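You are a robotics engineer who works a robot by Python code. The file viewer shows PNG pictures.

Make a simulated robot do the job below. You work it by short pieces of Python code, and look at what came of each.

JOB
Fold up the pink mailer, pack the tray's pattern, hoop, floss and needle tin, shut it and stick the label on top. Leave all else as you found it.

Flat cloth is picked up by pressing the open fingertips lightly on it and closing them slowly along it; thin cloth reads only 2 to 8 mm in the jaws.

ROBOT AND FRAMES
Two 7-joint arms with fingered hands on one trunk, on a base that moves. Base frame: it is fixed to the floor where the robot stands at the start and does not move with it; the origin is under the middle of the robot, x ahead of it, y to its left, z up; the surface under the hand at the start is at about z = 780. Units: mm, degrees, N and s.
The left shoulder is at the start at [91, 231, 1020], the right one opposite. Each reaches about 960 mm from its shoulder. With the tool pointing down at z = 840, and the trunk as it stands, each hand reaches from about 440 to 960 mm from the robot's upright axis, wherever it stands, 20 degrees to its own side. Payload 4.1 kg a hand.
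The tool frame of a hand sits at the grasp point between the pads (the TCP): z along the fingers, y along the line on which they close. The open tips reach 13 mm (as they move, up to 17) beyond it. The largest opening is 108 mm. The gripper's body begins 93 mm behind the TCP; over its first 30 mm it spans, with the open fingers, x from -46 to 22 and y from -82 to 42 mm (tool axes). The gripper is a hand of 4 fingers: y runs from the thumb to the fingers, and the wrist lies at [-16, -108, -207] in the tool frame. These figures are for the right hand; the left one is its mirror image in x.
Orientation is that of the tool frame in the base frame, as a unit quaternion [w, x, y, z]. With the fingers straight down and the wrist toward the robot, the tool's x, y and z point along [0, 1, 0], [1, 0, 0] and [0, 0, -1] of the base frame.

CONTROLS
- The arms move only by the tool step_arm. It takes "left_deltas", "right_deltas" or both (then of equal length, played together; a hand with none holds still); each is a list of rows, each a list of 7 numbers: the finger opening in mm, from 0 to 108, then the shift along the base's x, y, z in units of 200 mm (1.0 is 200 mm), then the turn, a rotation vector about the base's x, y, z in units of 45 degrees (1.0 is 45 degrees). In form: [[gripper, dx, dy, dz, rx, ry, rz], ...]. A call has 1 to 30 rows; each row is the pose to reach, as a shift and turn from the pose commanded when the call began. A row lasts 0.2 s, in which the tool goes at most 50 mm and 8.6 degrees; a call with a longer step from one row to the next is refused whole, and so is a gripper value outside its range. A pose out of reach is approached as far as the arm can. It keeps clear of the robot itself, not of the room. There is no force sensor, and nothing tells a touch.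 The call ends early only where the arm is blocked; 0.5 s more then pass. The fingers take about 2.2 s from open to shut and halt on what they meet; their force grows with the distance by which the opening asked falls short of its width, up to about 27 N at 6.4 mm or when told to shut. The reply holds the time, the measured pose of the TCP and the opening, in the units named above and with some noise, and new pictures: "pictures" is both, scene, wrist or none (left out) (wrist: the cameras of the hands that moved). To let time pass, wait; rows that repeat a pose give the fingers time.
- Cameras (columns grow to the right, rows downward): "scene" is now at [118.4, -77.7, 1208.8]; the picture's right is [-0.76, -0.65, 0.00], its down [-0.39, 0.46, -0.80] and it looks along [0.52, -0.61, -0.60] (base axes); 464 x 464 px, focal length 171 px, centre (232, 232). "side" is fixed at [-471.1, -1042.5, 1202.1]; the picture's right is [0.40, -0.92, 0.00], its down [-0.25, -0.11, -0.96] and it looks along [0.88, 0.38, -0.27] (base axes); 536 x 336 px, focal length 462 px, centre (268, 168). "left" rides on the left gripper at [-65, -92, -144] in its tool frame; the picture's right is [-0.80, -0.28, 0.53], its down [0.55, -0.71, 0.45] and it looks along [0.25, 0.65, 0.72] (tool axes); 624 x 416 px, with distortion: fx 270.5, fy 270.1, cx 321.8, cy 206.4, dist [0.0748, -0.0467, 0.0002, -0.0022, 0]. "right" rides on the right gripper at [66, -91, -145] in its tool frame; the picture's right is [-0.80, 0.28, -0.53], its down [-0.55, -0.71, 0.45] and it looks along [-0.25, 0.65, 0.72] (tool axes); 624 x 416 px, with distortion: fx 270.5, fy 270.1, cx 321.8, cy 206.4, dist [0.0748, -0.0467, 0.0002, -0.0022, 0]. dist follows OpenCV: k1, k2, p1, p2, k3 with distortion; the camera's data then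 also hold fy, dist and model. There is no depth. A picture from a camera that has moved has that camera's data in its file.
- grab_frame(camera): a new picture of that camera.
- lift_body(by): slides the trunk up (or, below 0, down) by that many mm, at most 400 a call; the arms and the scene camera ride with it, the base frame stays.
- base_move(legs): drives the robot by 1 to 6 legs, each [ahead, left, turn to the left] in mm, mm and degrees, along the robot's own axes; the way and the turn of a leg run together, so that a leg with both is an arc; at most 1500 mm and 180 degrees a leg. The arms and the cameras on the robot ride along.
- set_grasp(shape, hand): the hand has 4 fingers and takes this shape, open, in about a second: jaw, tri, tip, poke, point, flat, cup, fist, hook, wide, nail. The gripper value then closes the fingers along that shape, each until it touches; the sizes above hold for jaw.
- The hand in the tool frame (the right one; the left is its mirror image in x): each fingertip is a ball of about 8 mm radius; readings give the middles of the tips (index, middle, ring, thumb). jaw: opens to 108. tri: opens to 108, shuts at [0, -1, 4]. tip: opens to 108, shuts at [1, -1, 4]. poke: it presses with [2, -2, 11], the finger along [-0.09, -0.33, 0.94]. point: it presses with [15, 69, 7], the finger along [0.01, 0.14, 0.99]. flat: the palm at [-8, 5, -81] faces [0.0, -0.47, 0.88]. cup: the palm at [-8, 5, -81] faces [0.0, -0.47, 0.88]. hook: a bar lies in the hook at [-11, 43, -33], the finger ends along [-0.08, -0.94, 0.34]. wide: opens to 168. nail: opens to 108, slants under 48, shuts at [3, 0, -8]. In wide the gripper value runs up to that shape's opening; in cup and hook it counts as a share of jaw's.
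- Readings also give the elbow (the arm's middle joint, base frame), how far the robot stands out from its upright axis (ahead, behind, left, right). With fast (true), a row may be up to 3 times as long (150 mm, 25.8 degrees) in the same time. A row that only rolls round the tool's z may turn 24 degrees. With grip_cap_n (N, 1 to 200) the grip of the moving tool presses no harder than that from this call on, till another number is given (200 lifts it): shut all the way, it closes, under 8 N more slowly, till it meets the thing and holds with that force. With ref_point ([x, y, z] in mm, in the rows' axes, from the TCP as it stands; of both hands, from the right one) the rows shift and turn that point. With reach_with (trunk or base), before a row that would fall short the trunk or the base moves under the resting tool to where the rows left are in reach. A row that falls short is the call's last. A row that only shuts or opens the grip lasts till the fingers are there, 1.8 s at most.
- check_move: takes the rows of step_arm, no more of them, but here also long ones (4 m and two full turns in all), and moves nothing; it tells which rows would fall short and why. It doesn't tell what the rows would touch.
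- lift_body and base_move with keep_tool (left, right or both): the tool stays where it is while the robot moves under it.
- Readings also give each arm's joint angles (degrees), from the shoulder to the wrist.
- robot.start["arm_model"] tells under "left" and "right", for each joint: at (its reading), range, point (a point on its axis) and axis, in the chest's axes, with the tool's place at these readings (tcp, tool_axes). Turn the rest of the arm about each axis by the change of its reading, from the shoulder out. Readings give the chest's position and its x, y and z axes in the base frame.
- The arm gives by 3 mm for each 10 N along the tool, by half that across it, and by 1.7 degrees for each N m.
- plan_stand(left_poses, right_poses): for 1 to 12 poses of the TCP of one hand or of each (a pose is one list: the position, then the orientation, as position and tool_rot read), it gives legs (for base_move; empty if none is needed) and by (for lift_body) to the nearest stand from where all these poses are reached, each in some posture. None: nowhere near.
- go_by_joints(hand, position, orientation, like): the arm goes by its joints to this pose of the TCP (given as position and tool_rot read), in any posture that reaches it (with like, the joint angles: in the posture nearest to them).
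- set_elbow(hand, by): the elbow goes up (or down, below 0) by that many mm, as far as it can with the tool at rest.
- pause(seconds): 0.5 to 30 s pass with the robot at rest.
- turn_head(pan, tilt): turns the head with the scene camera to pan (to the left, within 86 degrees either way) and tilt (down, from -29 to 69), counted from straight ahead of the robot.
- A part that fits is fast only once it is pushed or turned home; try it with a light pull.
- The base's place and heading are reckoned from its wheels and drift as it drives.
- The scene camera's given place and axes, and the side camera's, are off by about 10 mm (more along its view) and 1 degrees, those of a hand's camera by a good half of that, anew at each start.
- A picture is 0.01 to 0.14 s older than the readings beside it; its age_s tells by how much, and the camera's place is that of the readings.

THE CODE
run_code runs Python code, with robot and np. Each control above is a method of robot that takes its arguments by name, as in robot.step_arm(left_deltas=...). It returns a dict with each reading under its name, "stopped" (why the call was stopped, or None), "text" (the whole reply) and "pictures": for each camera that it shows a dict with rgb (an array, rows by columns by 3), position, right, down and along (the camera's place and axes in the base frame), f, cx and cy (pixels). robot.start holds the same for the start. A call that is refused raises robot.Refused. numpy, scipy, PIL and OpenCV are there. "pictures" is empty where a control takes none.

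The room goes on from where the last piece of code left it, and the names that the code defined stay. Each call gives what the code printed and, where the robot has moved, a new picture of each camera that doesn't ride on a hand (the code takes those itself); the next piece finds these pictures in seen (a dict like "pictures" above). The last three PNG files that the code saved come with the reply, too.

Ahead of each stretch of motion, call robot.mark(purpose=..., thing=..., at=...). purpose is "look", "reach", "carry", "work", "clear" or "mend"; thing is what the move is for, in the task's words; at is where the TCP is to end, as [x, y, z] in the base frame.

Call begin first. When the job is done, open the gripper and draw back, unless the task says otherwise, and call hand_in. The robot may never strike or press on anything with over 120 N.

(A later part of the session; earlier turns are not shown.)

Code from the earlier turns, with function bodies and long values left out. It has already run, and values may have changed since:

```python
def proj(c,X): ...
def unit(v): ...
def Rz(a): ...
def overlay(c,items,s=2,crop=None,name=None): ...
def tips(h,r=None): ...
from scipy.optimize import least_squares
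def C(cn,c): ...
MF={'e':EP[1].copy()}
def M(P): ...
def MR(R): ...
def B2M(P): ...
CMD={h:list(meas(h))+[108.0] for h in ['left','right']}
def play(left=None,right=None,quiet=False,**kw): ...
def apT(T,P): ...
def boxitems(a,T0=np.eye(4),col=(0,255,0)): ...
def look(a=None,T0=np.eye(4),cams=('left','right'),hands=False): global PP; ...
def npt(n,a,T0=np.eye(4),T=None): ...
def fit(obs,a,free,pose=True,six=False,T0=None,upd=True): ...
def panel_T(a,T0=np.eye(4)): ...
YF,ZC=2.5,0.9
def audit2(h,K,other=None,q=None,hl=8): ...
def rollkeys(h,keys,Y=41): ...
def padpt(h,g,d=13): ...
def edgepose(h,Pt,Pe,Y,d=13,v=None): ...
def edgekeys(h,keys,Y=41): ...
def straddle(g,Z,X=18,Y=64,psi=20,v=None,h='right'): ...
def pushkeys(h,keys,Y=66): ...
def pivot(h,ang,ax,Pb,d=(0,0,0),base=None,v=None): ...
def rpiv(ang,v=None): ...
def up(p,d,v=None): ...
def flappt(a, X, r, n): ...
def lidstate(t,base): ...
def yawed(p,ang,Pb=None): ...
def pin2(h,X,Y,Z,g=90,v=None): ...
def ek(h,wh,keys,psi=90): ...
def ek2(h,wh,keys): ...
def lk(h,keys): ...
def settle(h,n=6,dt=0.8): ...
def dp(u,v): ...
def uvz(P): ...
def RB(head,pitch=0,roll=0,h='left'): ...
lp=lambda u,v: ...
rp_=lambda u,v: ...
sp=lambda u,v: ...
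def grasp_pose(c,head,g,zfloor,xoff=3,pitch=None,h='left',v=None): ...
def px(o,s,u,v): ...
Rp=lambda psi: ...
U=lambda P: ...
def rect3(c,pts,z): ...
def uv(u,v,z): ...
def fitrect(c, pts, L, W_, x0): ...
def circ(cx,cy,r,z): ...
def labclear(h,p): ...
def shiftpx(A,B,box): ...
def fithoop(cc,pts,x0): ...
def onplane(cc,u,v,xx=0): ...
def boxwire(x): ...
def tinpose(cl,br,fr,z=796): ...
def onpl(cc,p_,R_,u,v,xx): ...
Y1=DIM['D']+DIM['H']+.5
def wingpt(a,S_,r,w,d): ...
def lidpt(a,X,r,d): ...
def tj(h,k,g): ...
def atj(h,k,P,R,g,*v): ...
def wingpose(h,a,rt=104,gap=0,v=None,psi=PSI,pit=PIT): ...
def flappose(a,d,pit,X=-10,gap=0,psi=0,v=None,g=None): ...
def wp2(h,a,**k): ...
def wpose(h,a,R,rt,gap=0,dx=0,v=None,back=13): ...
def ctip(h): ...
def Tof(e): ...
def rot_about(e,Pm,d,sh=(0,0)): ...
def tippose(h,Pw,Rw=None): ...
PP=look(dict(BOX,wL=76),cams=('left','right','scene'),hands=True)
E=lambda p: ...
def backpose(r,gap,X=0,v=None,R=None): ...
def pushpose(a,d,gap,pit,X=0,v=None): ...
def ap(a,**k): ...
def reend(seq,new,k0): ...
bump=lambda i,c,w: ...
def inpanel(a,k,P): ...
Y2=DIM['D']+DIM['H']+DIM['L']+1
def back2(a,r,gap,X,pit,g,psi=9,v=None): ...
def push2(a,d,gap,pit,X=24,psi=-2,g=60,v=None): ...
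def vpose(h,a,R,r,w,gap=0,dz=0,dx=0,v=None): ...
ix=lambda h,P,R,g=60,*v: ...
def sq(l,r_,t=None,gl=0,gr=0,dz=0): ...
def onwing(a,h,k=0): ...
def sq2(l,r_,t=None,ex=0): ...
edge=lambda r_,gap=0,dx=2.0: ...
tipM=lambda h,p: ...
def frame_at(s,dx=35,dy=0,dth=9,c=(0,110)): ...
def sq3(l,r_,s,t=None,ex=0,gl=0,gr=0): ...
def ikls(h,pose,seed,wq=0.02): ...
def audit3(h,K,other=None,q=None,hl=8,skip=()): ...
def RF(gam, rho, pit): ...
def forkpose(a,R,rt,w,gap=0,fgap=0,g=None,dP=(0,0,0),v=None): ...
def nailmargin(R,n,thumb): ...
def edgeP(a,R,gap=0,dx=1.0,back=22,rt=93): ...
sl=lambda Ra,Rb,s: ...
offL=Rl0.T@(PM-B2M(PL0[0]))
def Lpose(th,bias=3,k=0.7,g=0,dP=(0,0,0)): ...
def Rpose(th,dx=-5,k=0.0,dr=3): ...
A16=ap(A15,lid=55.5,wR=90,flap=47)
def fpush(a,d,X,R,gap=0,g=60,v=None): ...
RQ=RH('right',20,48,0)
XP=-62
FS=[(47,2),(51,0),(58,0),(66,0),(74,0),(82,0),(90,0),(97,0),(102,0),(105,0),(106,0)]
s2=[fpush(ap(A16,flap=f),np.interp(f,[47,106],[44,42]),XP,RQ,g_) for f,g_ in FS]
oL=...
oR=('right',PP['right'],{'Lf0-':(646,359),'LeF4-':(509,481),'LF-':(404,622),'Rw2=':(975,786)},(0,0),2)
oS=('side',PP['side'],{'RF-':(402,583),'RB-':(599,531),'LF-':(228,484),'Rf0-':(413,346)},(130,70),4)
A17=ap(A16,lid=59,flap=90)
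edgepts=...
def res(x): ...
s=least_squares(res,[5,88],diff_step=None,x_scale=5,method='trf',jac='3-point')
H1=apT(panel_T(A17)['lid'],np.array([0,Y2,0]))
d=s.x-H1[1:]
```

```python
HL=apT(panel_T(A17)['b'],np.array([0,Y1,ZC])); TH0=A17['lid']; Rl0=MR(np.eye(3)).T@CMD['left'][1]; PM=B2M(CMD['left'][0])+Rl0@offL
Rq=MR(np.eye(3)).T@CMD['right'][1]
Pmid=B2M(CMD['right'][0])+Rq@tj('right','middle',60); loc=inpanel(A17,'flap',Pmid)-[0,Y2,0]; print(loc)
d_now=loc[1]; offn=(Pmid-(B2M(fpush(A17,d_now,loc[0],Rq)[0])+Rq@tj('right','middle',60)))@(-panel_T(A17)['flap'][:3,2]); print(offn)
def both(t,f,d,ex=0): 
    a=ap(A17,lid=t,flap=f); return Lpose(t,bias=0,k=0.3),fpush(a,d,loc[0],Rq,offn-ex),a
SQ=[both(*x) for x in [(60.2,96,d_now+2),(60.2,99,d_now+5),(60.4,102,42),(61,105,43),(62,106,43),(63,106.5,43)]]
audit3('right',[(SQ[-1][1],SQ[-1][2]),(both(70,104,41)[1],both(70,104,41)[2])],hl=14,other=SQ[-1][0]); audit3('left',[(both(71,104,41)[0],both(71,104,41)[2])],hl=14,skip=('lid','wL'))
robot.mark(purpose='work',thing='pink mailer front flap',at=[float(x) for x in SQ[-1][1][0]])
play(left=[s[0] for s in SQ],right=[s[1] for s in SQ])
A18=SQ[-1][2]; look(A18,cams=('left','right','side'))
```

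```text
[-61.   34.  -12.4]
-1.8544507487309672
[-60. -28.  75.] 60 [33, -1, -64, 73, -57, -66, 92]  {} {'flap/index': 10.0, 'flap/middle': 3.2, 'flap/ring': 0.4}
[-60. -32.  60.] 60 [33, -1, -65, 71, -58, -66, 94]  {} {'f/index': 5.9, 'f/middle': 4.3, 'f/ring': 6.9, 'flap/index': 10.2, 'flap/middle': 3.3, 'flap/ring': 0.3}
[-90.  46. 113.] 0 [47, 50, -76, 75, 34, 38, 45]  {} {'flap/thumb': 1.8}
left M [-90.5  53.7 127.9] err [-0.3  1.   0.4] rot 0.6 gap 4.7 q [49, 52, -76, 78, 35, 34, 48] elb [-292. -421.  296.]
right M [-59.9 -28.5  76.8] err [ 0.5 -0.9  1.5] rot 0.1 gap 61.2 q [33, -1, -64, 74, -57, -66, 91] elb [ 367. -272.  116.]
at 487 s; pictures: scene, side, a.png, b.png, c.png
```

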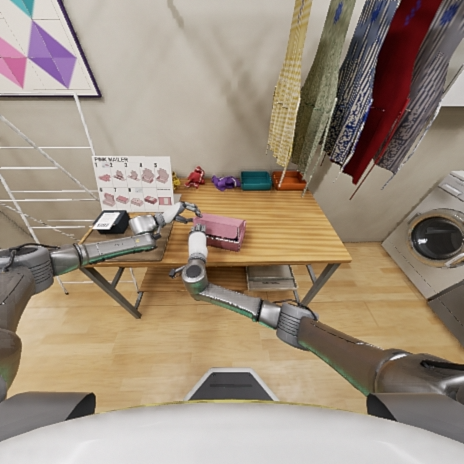

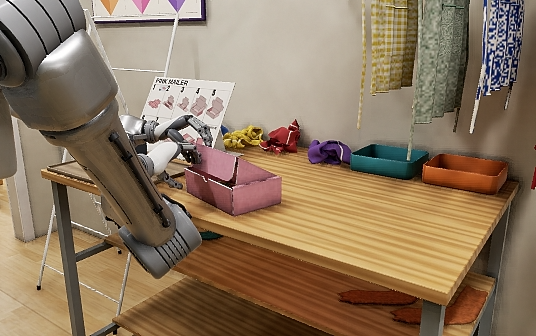

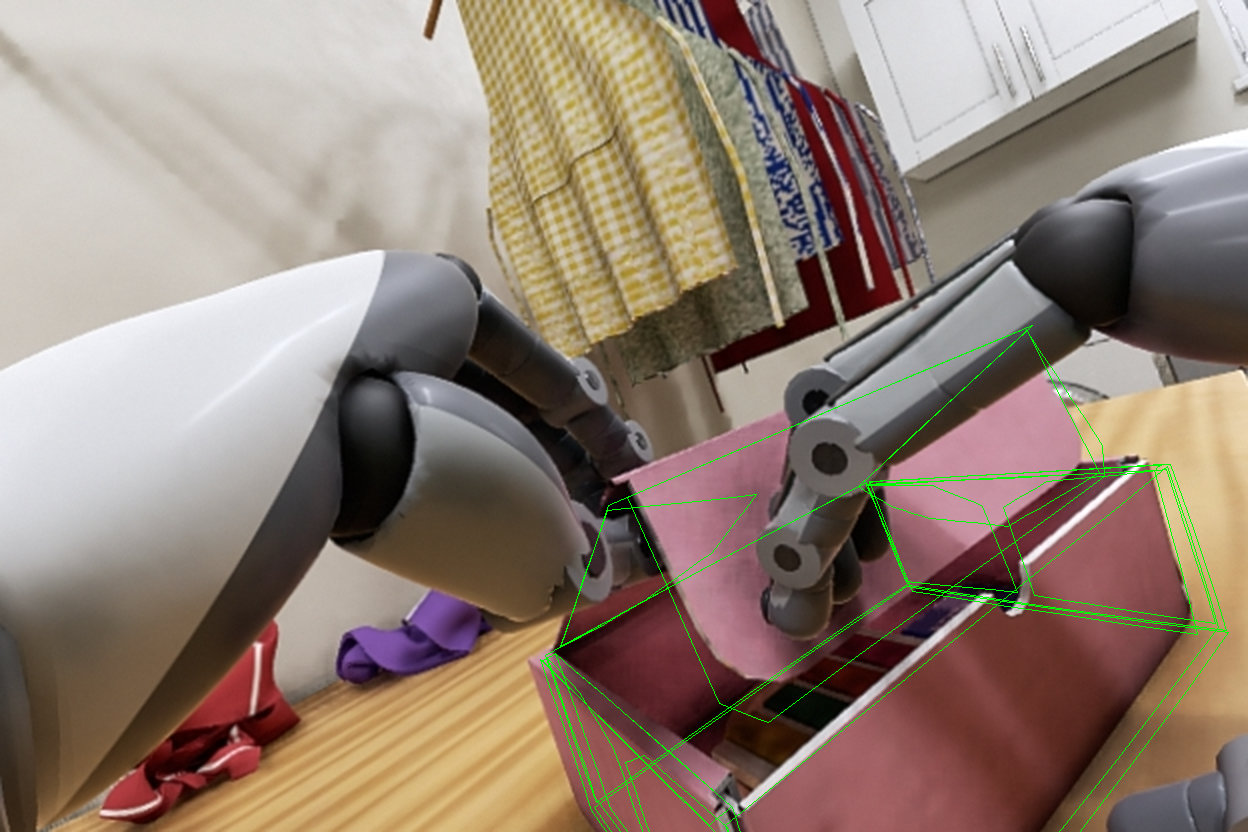

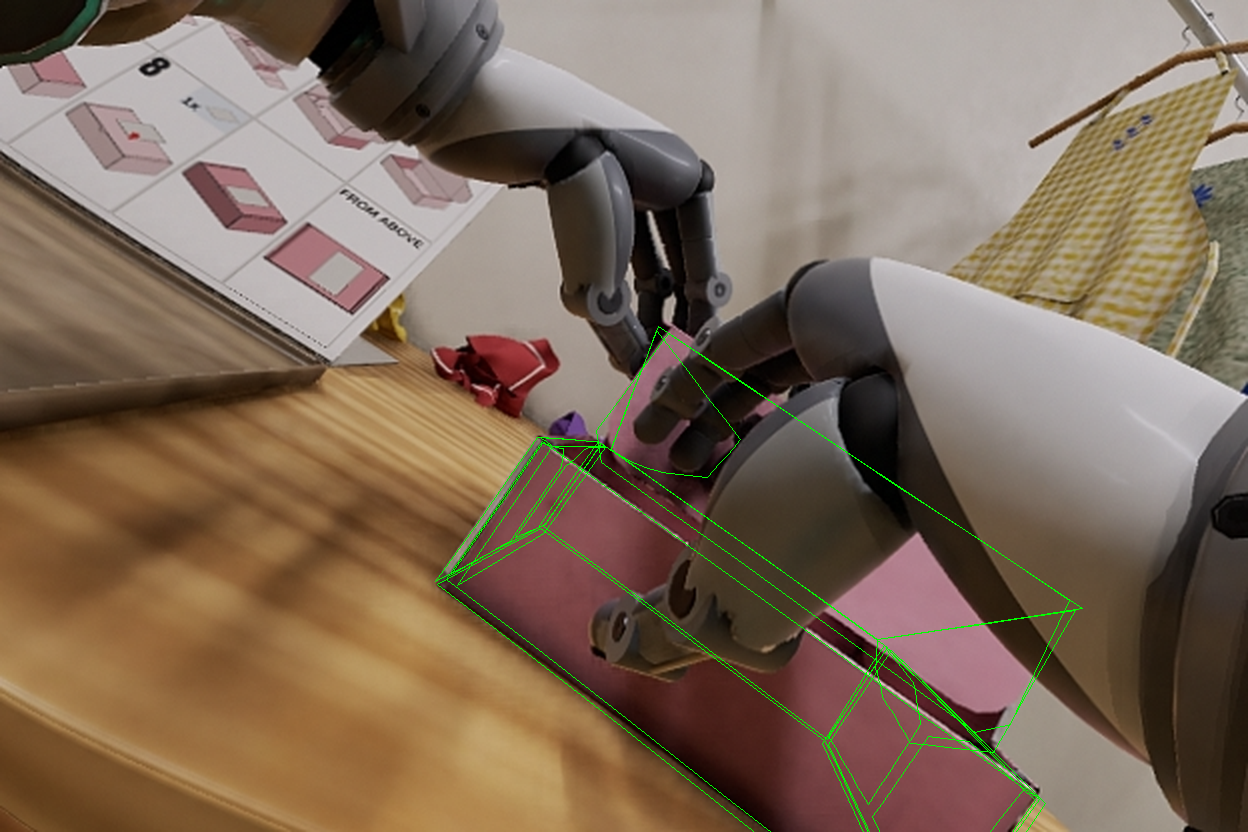

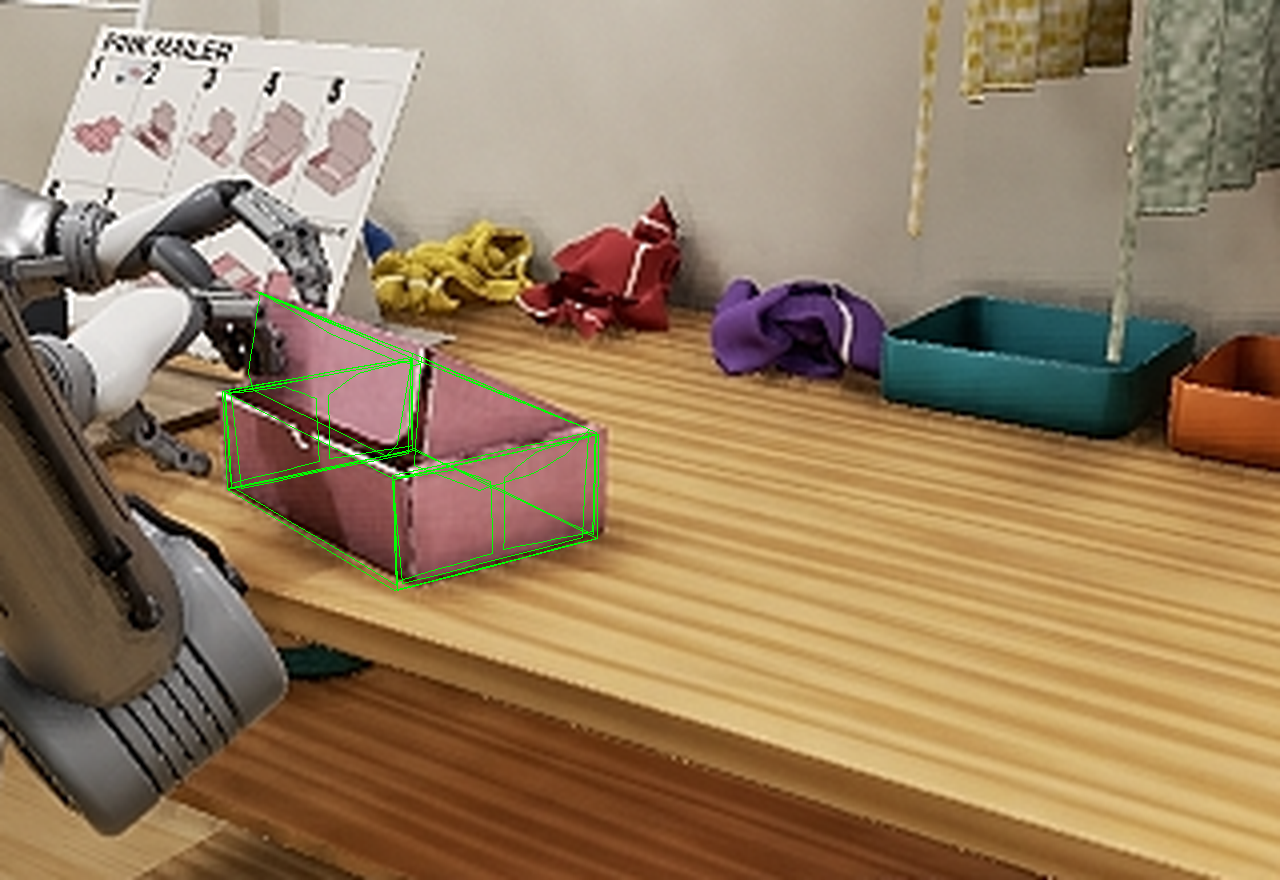

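```python
def edgefit(edgepts,x0=(5,85)):
    def res(x):
        r=[]
        for c,L in edgepts.items():
            cam=C(c,PP[c]); pts=np.array([proj(cam,M([X,x[0],x[1]])) for X in np.linspace(-115,115,900)])
            for uv_ in L:
                u_=np.array(uv_)/2 if c!='side' else np.array(uv_)/4+[130,70]
                i=min(np.linalg.norm(pts-u_,axis=1).argmin(),898); t=unit(np.r_[pts[i+1]-pts[i],0])[:2]; r.append((u_-pts[i])@[t[1],-t[0]])
        return r
    s=least_squares(res,x0,diff_step=1e-2); return s.x,np.round(s.fun,1)
oL=('left',PP['left'],{'Lf0-':(627,479),'ReF4-':(1147,465),'Rn-':(1028,568),'Ln-':(993,598),'LoB-':(529,661),'LeF4=':(738,806)},(0,0),2)
oR=('right',PP['right'],{'Lf0-':(671,323),'LeF4-':(544,443),'LF-':(440,579),'ReF4-':(1024,793)},(0,0),2)
oS=('side',PP['side'],{'RF-':(415,580),'RB-':(606,530),'LF-':(233,486),'Rf0-':(420,348)},(130,70),4)
A18=ap(A17,lid=61,flap=104)
fit([oL,oR,oS],A18,['lid','f'])
e,r=edgefit({'left':[(830,650),(900,603),(1000,530),(1060,486)],'right':[(640,472),(690,510),(850,617),(900,655),(950,692)],'side':[(290,405),(330,424),(370,441)]}); print('flap edge',e,r)
w_,r=edgefit({'left':[(800,748),(900,660),(980,594),(1060,528),(1120,478)],'right':[(580,467),(660,521),(850,660),(950,733)],'side':[(260,411),(340,446),(380,463)]},(2,71)); print('wall top',w_,r)
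H1=apT(panel_T(A18)['lid'],np.array([0,Y2,0])); d=e-H1[1:]; A18['flap']=float(np.degrees(np.arctan2(-d[0],d[1]))-(A18['lid']+A18['b']-90)); print(H1,np.linalg.norm(d),A18['flap'])
print([(inpanel(A18,'lid',B2M(t))-[0,Y1,0]).round(1) for t in tips('left')]); print([(inpanel(A18,'flap',B2M(t))-[0,Y2,0]).round(1) for t in tips('right')],[B2M(t).round(1) for t in tips('right')])
for c,nm in zip(['left','right','side'],['a.png','b.png','c.png']):
    overlay(C(c,PP[c]),boxitems(A18),2 if c!='side' else 4,None if c!='side' else (130,70,450,290),nm)
```

```text
pose [ 501.  -452.1  -28.7] shift in M [2.8 3.7] dth 2.4 {'lid': np.float64(61.2), 'f': np.float64(88.9)} 
 rms 2.49 [(('left', 'Ln-'), [-2.1, 3.0]), (('left', 'LeF4='), [0.5, 6.9]), (('right', 'Lf0-'), [3.0, 3.2]), (('right', 'LF-'), [0.6, 5.9]), (('right', 'ReF4-'), [4.5, -0.7])]
flap edge [ 7.5 83.2] [ 2.3 -0.1 -0.9 -1.2 -0.1 -1.2  1.3  0.3 -0.3 -1.1 -1.4 -1.3]
wall top [ 6.  70.7] [-0.3  0.7  0.2 -0.1 -0.2 -0.   1.  -0.1 -0.7 -1.1 -0.9 -0.6]
[  0.   27.6 144.7] 64.74652310044556 102.10175746164333
[array([-79.8, 114.5,  -5. ]), array([-93.5, 103.4,  -6. ]), array([-109. ,   91.7,   -7.1]), array([-91.2, 111.3,  10.2])]
[array([-81.8,  49.7, -16.5]), array([-63.4,  48.6, -11.9]), array([-45. ,  44.7, -10.1]), array([-52.9, 117.1, -43.3])] [array([-81.8,  -4.8, 102.1]), array([-63.4,  -0.1, 101.8]), array([-45. ,   2.8, 104.9]), array([-52.9, -51.3,  46.4])]
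at 487 s; pictures: a.png, b.png, c.png
```

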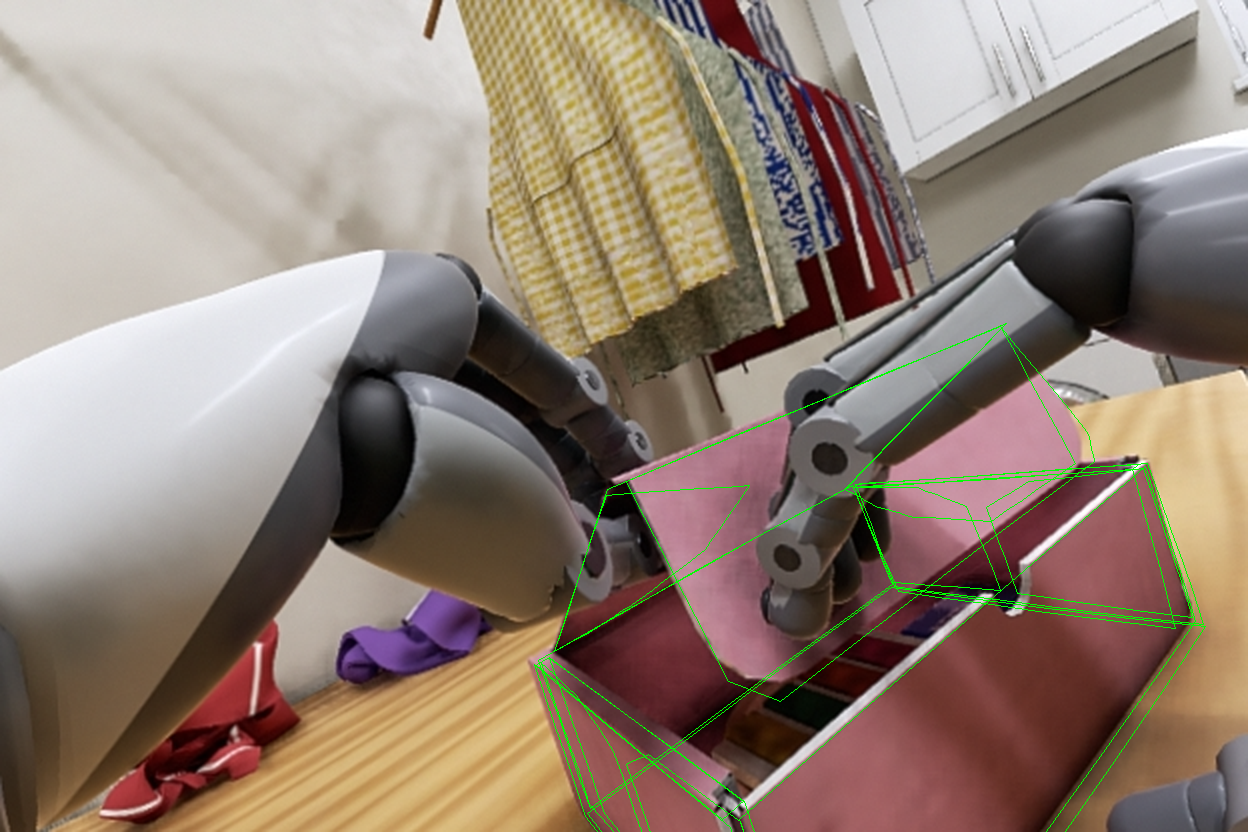

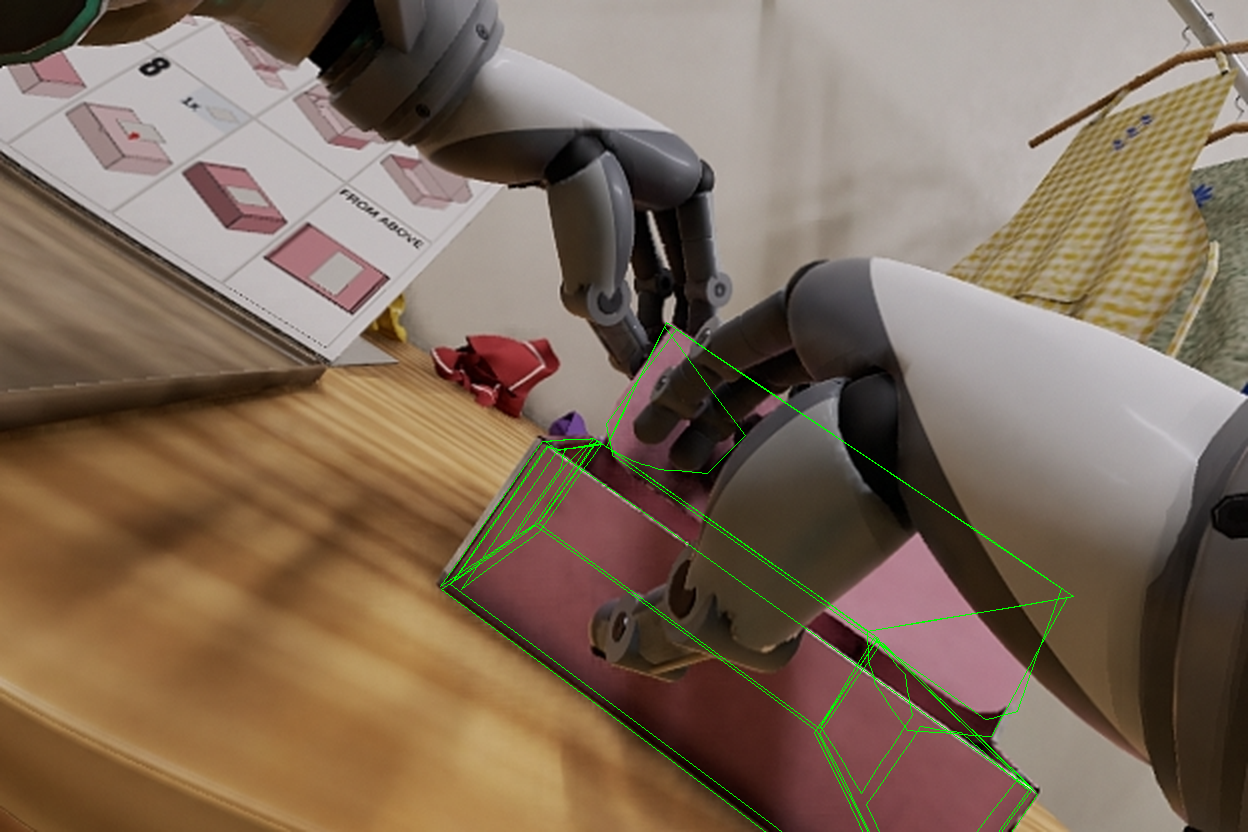

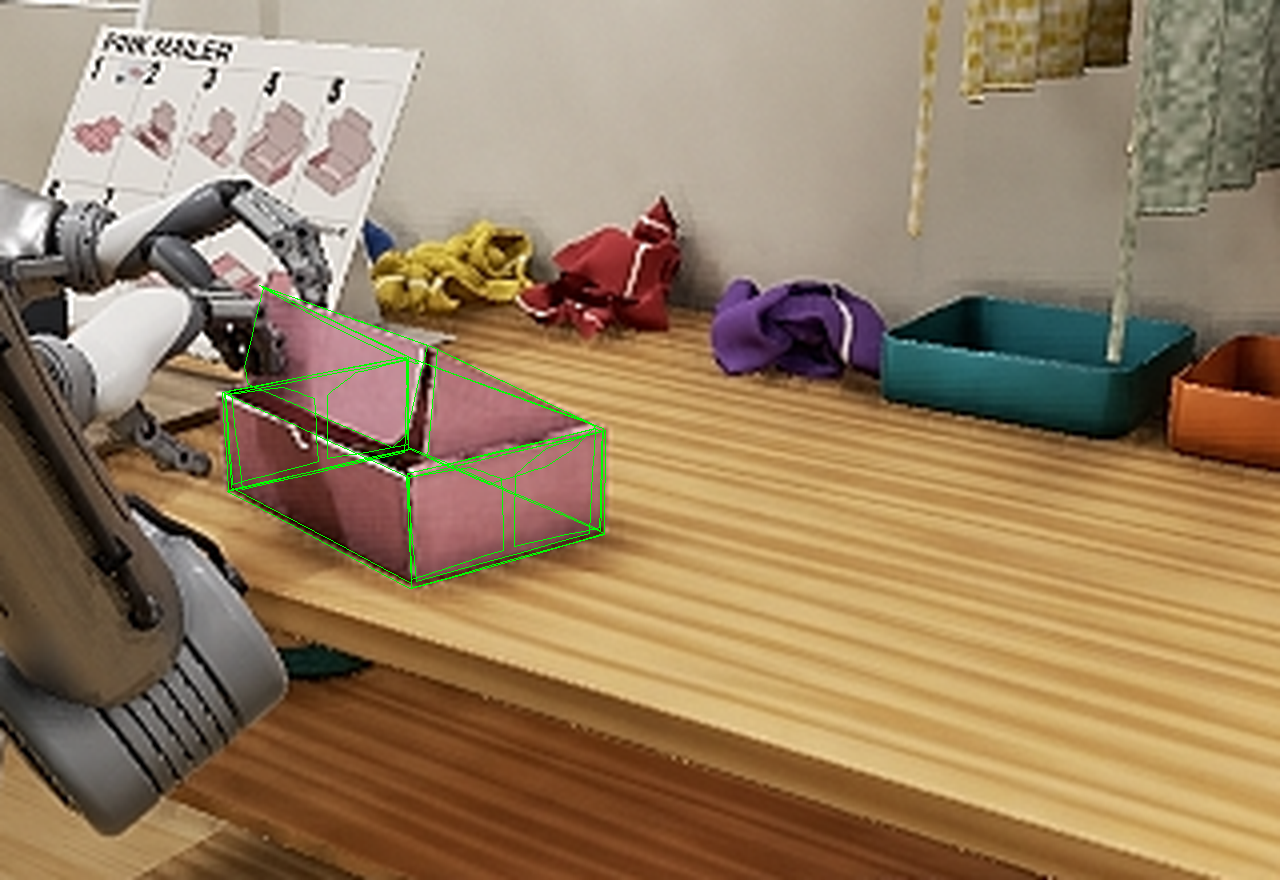

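```python
def anchor(a):
    global HL,TH0,Rl0,PM
    HL=apT(panel_T(a)['b'],np.array([0,Y1,ZC])); TH0=a['lid']; Rl0=MR(np.eye(3)).T@CMD['left'][1]; PM=B2M(CMD['left'][0])+Rl0@offL
anchor(A18)
Rq=MR(np.eye(3)).T@CMD['right'][1]; Rq2=Rz(-7)@Rq
Pmid=B2M(CMD['right'][0])+Rq@tj('right','middle',60); loc=inpanel(A18,'flap',Pmid)-[0,Y2,0]
offn=(Pmid-(B2M(fpush(A18,loc[1],loc[0],Rq)[0])+Rq@tj('right','middle',60)))@(-panel_T(A18)['flap'][:3,2]); print(loc,offn)
def both(t,f,d,s=1): 
    a=ap(A18,lid=t,flap=f); return Lpose(t,bias=0,k=0.3),fpush(a,d,loc[0]-7*s,sl(Rq,Rq2,s),offn),a
SQ=[both(*x) for x in [(61.2,102.5,49,0.35),(61.3,104,48.5,0.75),(61.8,107,48,1),(62.6,109.5,47,1),(63.5,110,46,1)]]
robot.mark(purpose='work',thing='pink mailer front flap',at=[float(x) for x in SQ[-1][1][0]])
play(left=[s[0] for s in SQ],right=[s[1] for s in SQ])
A19=SQ[-1][2]; look(None,cams=('left','right','side'))
```

```text
[-63.8  48.9 -10.1] -3.775486823577572
left M [-92.1  51.2 125. ] err [-1.2  0.4  1.4] rot 0.5 gap 4.8 q [48, 52, -76, 78, 35, 35, 47] elb [-311. -414.  292.]
right M [-73.6 -19.9  70. ] err [1.6 0.3 1. ] rot 0.4 gap 61.2 q [40, -3, -72, 66, -50, -78, 98] elb [ 320. -270.  140.]
at 488 s; pictures: scene, side, a.png, b.png, c.png
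```

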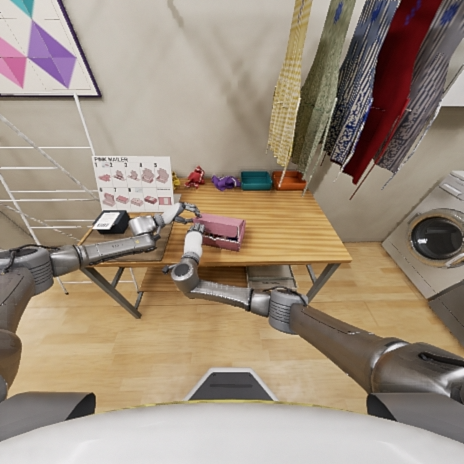

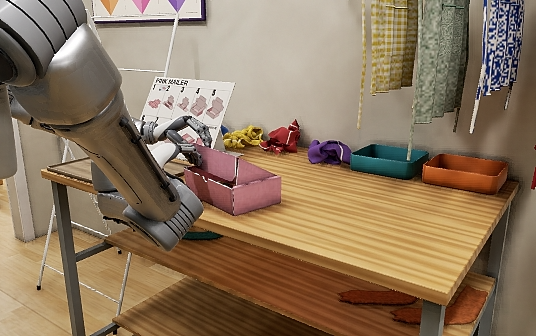

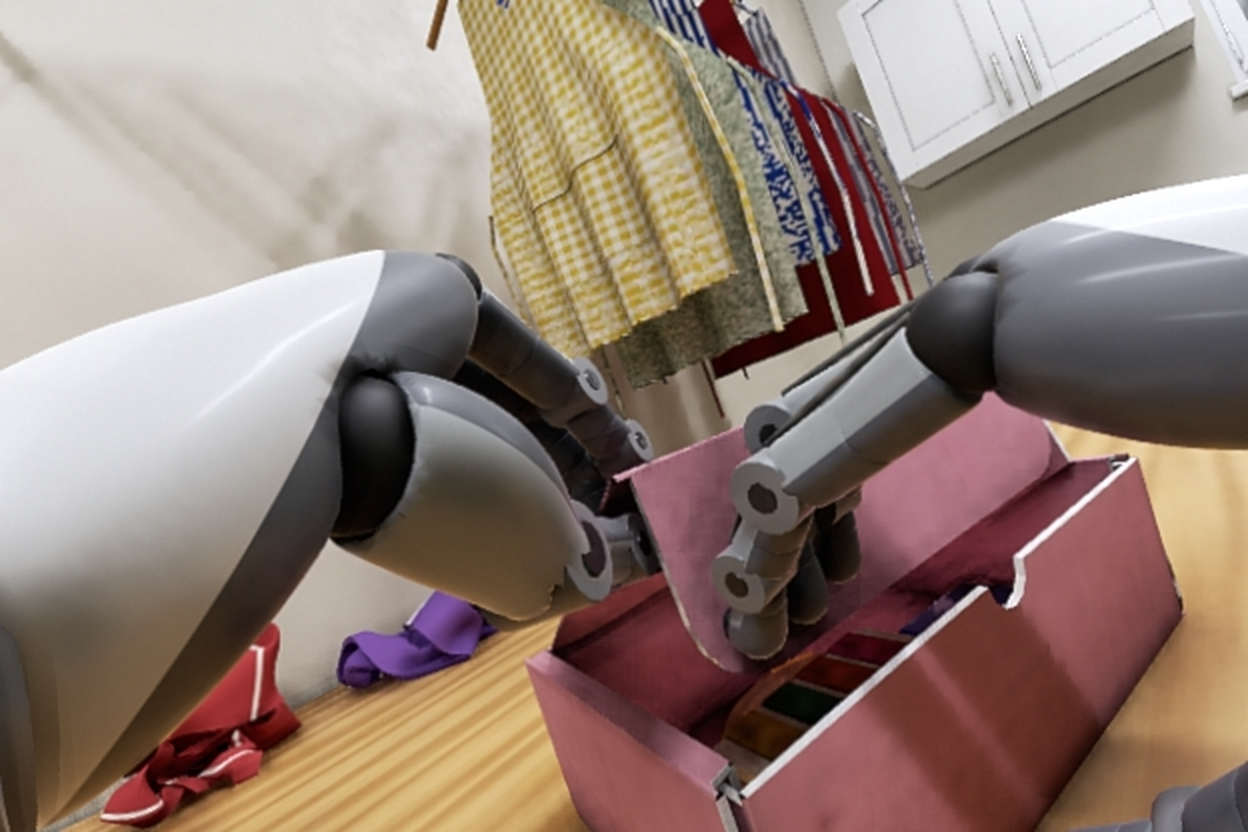

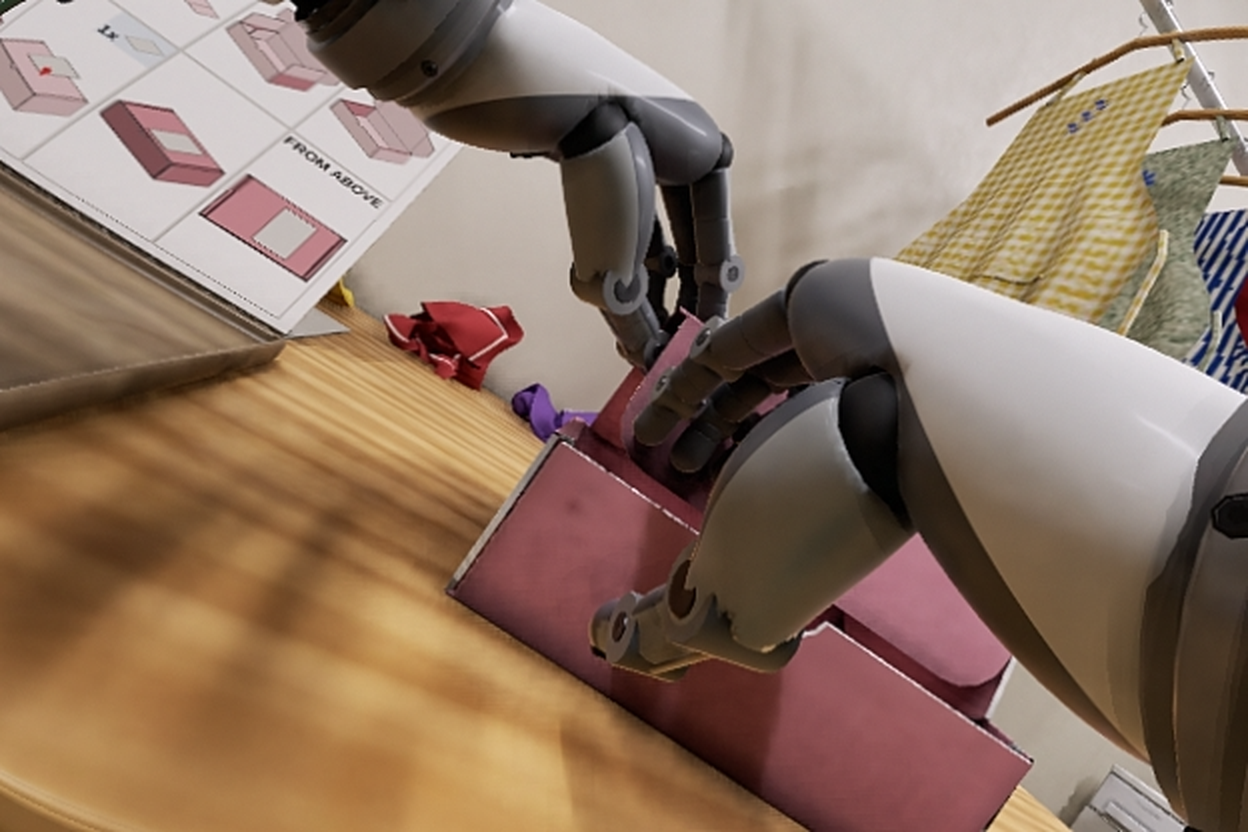

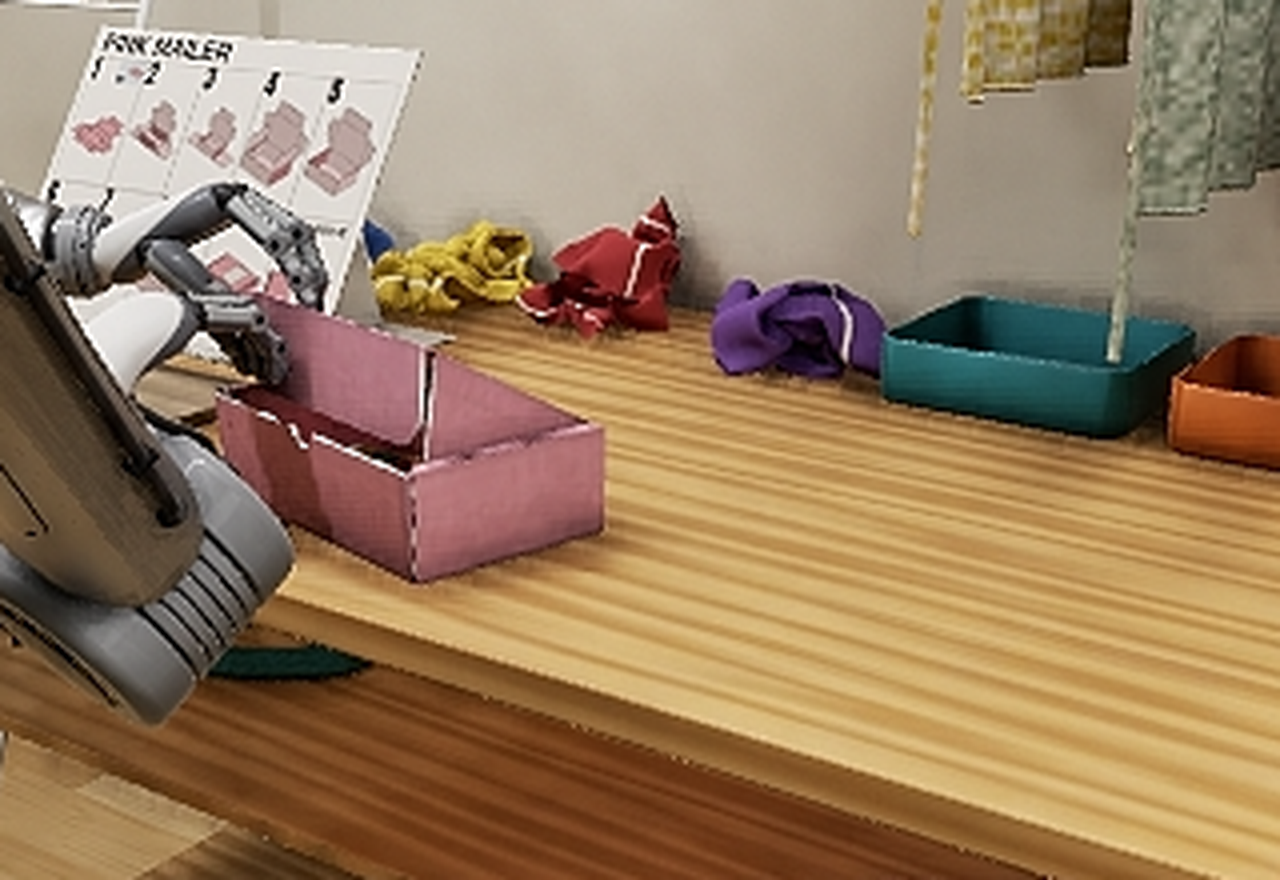

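```python
oL=('left',PP['left'],{'Lf0-':(629,477),'ReF4-':(1137,460),'Rn-':(1025,561),'Ln-':(988,588),'LoB-':(525,664),'LeF4=':(742,797)},(0,0),2)
oR=('right',PP['right'],{'Lf0-':(690,316),'LeF4-':(561,440),'LF-':(445,592),'ReF4-':(1032,763),'Rn-':(825,623)},(0,0),2)
oS=('side',PP['side'],{'RF-':(417,582),'RB-':(604,531),'Rf0-':(423,348)},(130,70),4)
A19=ap(A18,lid=62,flap=110)
fit([oL,oR,oS],A19,['lid','f'])
e,r=edgefit({'left':[(830,630),(900,580),(1000,506),(1035,480)],'right':[(660,479),(690,503),(850,617),(900,654),(935,678)],'side':[(300,407),(340,423),(380,439)]}); print('flap edge',e,r)
w_,r=edgefit({'left':[(800,744),(900,657),(975,591),(1060,522),(1115,474)],'right':[(600,464),(680,520),(860,644),(950,705)],'side':[(260,411),(340,446),(380,463)]},(2,71)); print('wall top',w_,r)
H1=apT(panel_T(A19)['lid'],np.array([0,Y2,0])); d=e-H1[1:]; A19['flap']=float(np.degrees(np.arctan2(-d[0],d[1]))-(A19['lid']+A19['b']-90)); print(H1,np.linalg.norm(d),A19['flap'])
print([(inpanel(A19,'lid',B2M(t))-[0,Y1,0]).round(1) for t in tips('left')]); print([(inpanel(A19,'flap',B2M(t))-[0,Y2,0]).round(1) for t in tips('right')],[B2M(t).round(1) for t in tips('right')])
```

```text
pose [ 500.  -451.2  -27.6] shift in M [-0.4 -1.3] dth 1.1 {'lid': np.float64(62.1), 'f': np.float64(88.7)} 
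 rms 1.63 [(('left', 'Ln-'), [-0.8, 3.3]), (('left', 'LeF4='), [0.5, 4.1]), (('right', 'LF-'), [1.1, 4.1])]
flap edge [22.6 77.2] [ 0.2 -0.3  0.3  0.6  2.1  0.8 -0.4 -1.3 -1.2 -1.1 -1.  -0.8]
wall top [ 2.2 72.2] [-0.3 -0.1  0.8 -0.2  0.3  0.1 -0.4 -0.1  0.5 -0.4 -0.4 -0.3]
[  0.   26.6 142.9] 65.79338066123265 115.92510389356457
[array([-79.4, 113. ,  -4.1]), array([-92.9, 101.7,  -5.2]), array([-108.2,   89.7,   -6.4]), array([-90.9, 109.6,  11. ])]
[array([-87.9,  47.7, -12.8]), array([-68.9,  47.8, -10.7]), array([-52. ,  44.3, -10.9]), array([-65.5, 106.5, -59.2])] [array([-87.9,   9.6,  95.3]), array([-68.9,  11.7,  95.1]), array([-52. ,  11.7,  98.6]), array([-65.5, -40.3,  39.5])]
at 488 s; pictures: none, as the robot has not moved
```

```python
anchor(A19)
Rq=MR(np.eye(3)).T@CMD['right'][1]
Pmid=B2M(CMD['right'][0])+Rq@tj('right','middle',60); loc=inpanel(A19,'flap',Pmid)-[0,Y2,0]
offn=(Pmid-(B2M(fpush(A19,loc[1],loc[0],Rq)[0])+Rq@tj('right','middle',60)))@(-panel_T(A19)['flap'][:3,2]); print(loc,offn)
def both(t,f,d): 
    a=ap(A19,lid=t,flap=f); return Lpose(t,bias=0,k=0.3,dP=(0,0,-min(1.5,0.3*(t-62)))),fpush(a,d,loc[0],Rq,offn),a
SQ=[both(*x) for x in [(63,115.5,47),(65,114.5,45),(67.3,113,42),(69.5,110.5,38.5),(71.5,107.5,34.5),(73,104,31)]]
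for s in SQ: print(tipM('right',s[1]).round(),flappt(s[2],0,65,0).round(1))
audit3('left',[(SQ[-1][0],SQ[-1][2])],hl=16,skip=('lid','wL')); audit3('right',[(SQ[-1][1],SQ[-1][2])],hl=16,other=SQ[-1][0])
robot.mark(purpose='work',thing='pink mailer lid',at=[float(x) for x in SQ[-1][0][0]])
play(left=[s[0] for s in SQ],right=[s[1] for s in SQ])
A20=SQ[-1][2]; look(A20,cams=('left','right','side'))
```

```text
[-70.2  48.3 -10.2] -0.7383071265666844
[-89.   8.  94.] [ 0.  20.7 75.2]
[-89.   7.  91.] [ 0.  19.5 70.7]
[-89.   5.  89.] [ 0.  18.  65.4]
[-89.   3.  87.] [ 0.  15.5 60.4]
[-89.   1.  87.] [ 0.  12.6 55.8]
[-89.  -2.  87.] [ 0.   9.1 52.4]
[-89.  46. 103.] 0 [46, 50, -75, 74, 34, 39, 43]  {'tray/fore': 29} {'flap/thumb': 4.2, 'sL/thumb': 14.8, 's1L/thumb': 13.8, 's2L/thumb': 13.9}
[-75. -28.  62.] 60 [39, -4, -72, 66, -51, -78, 99]  {} {'f/index': 5.3, 'f/middle': 6.2, 'f/ring': 8.7, 'lid/ring': 15.3, 'flap/index': 4.1, 'flap/middle': 0.5, 'flap/ring': 0.7, 's1L/index': 14.9, 's2L/index': 14.9, 'OTHER/index': 0.3, 'OTHER/middle': 10.2}
left M [-90.5  47.1 104.9] err [-1.   1.3  2.1] rot 0.3 gap 4.0 q [46, 50, -75, 75, 34, 40, 43] elb [-307. -409.  272.]
right M [-73.3 -29.4  61.3] err [ 1.9 -1.3 -0.2] rot 0.3 gap 61.4 q [46, -1, -82, 68, -42, -84, 104] elb [ 317. -250.  162.]
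at 490 s; pictures: scene, side, a.png, b.png, c.png
```

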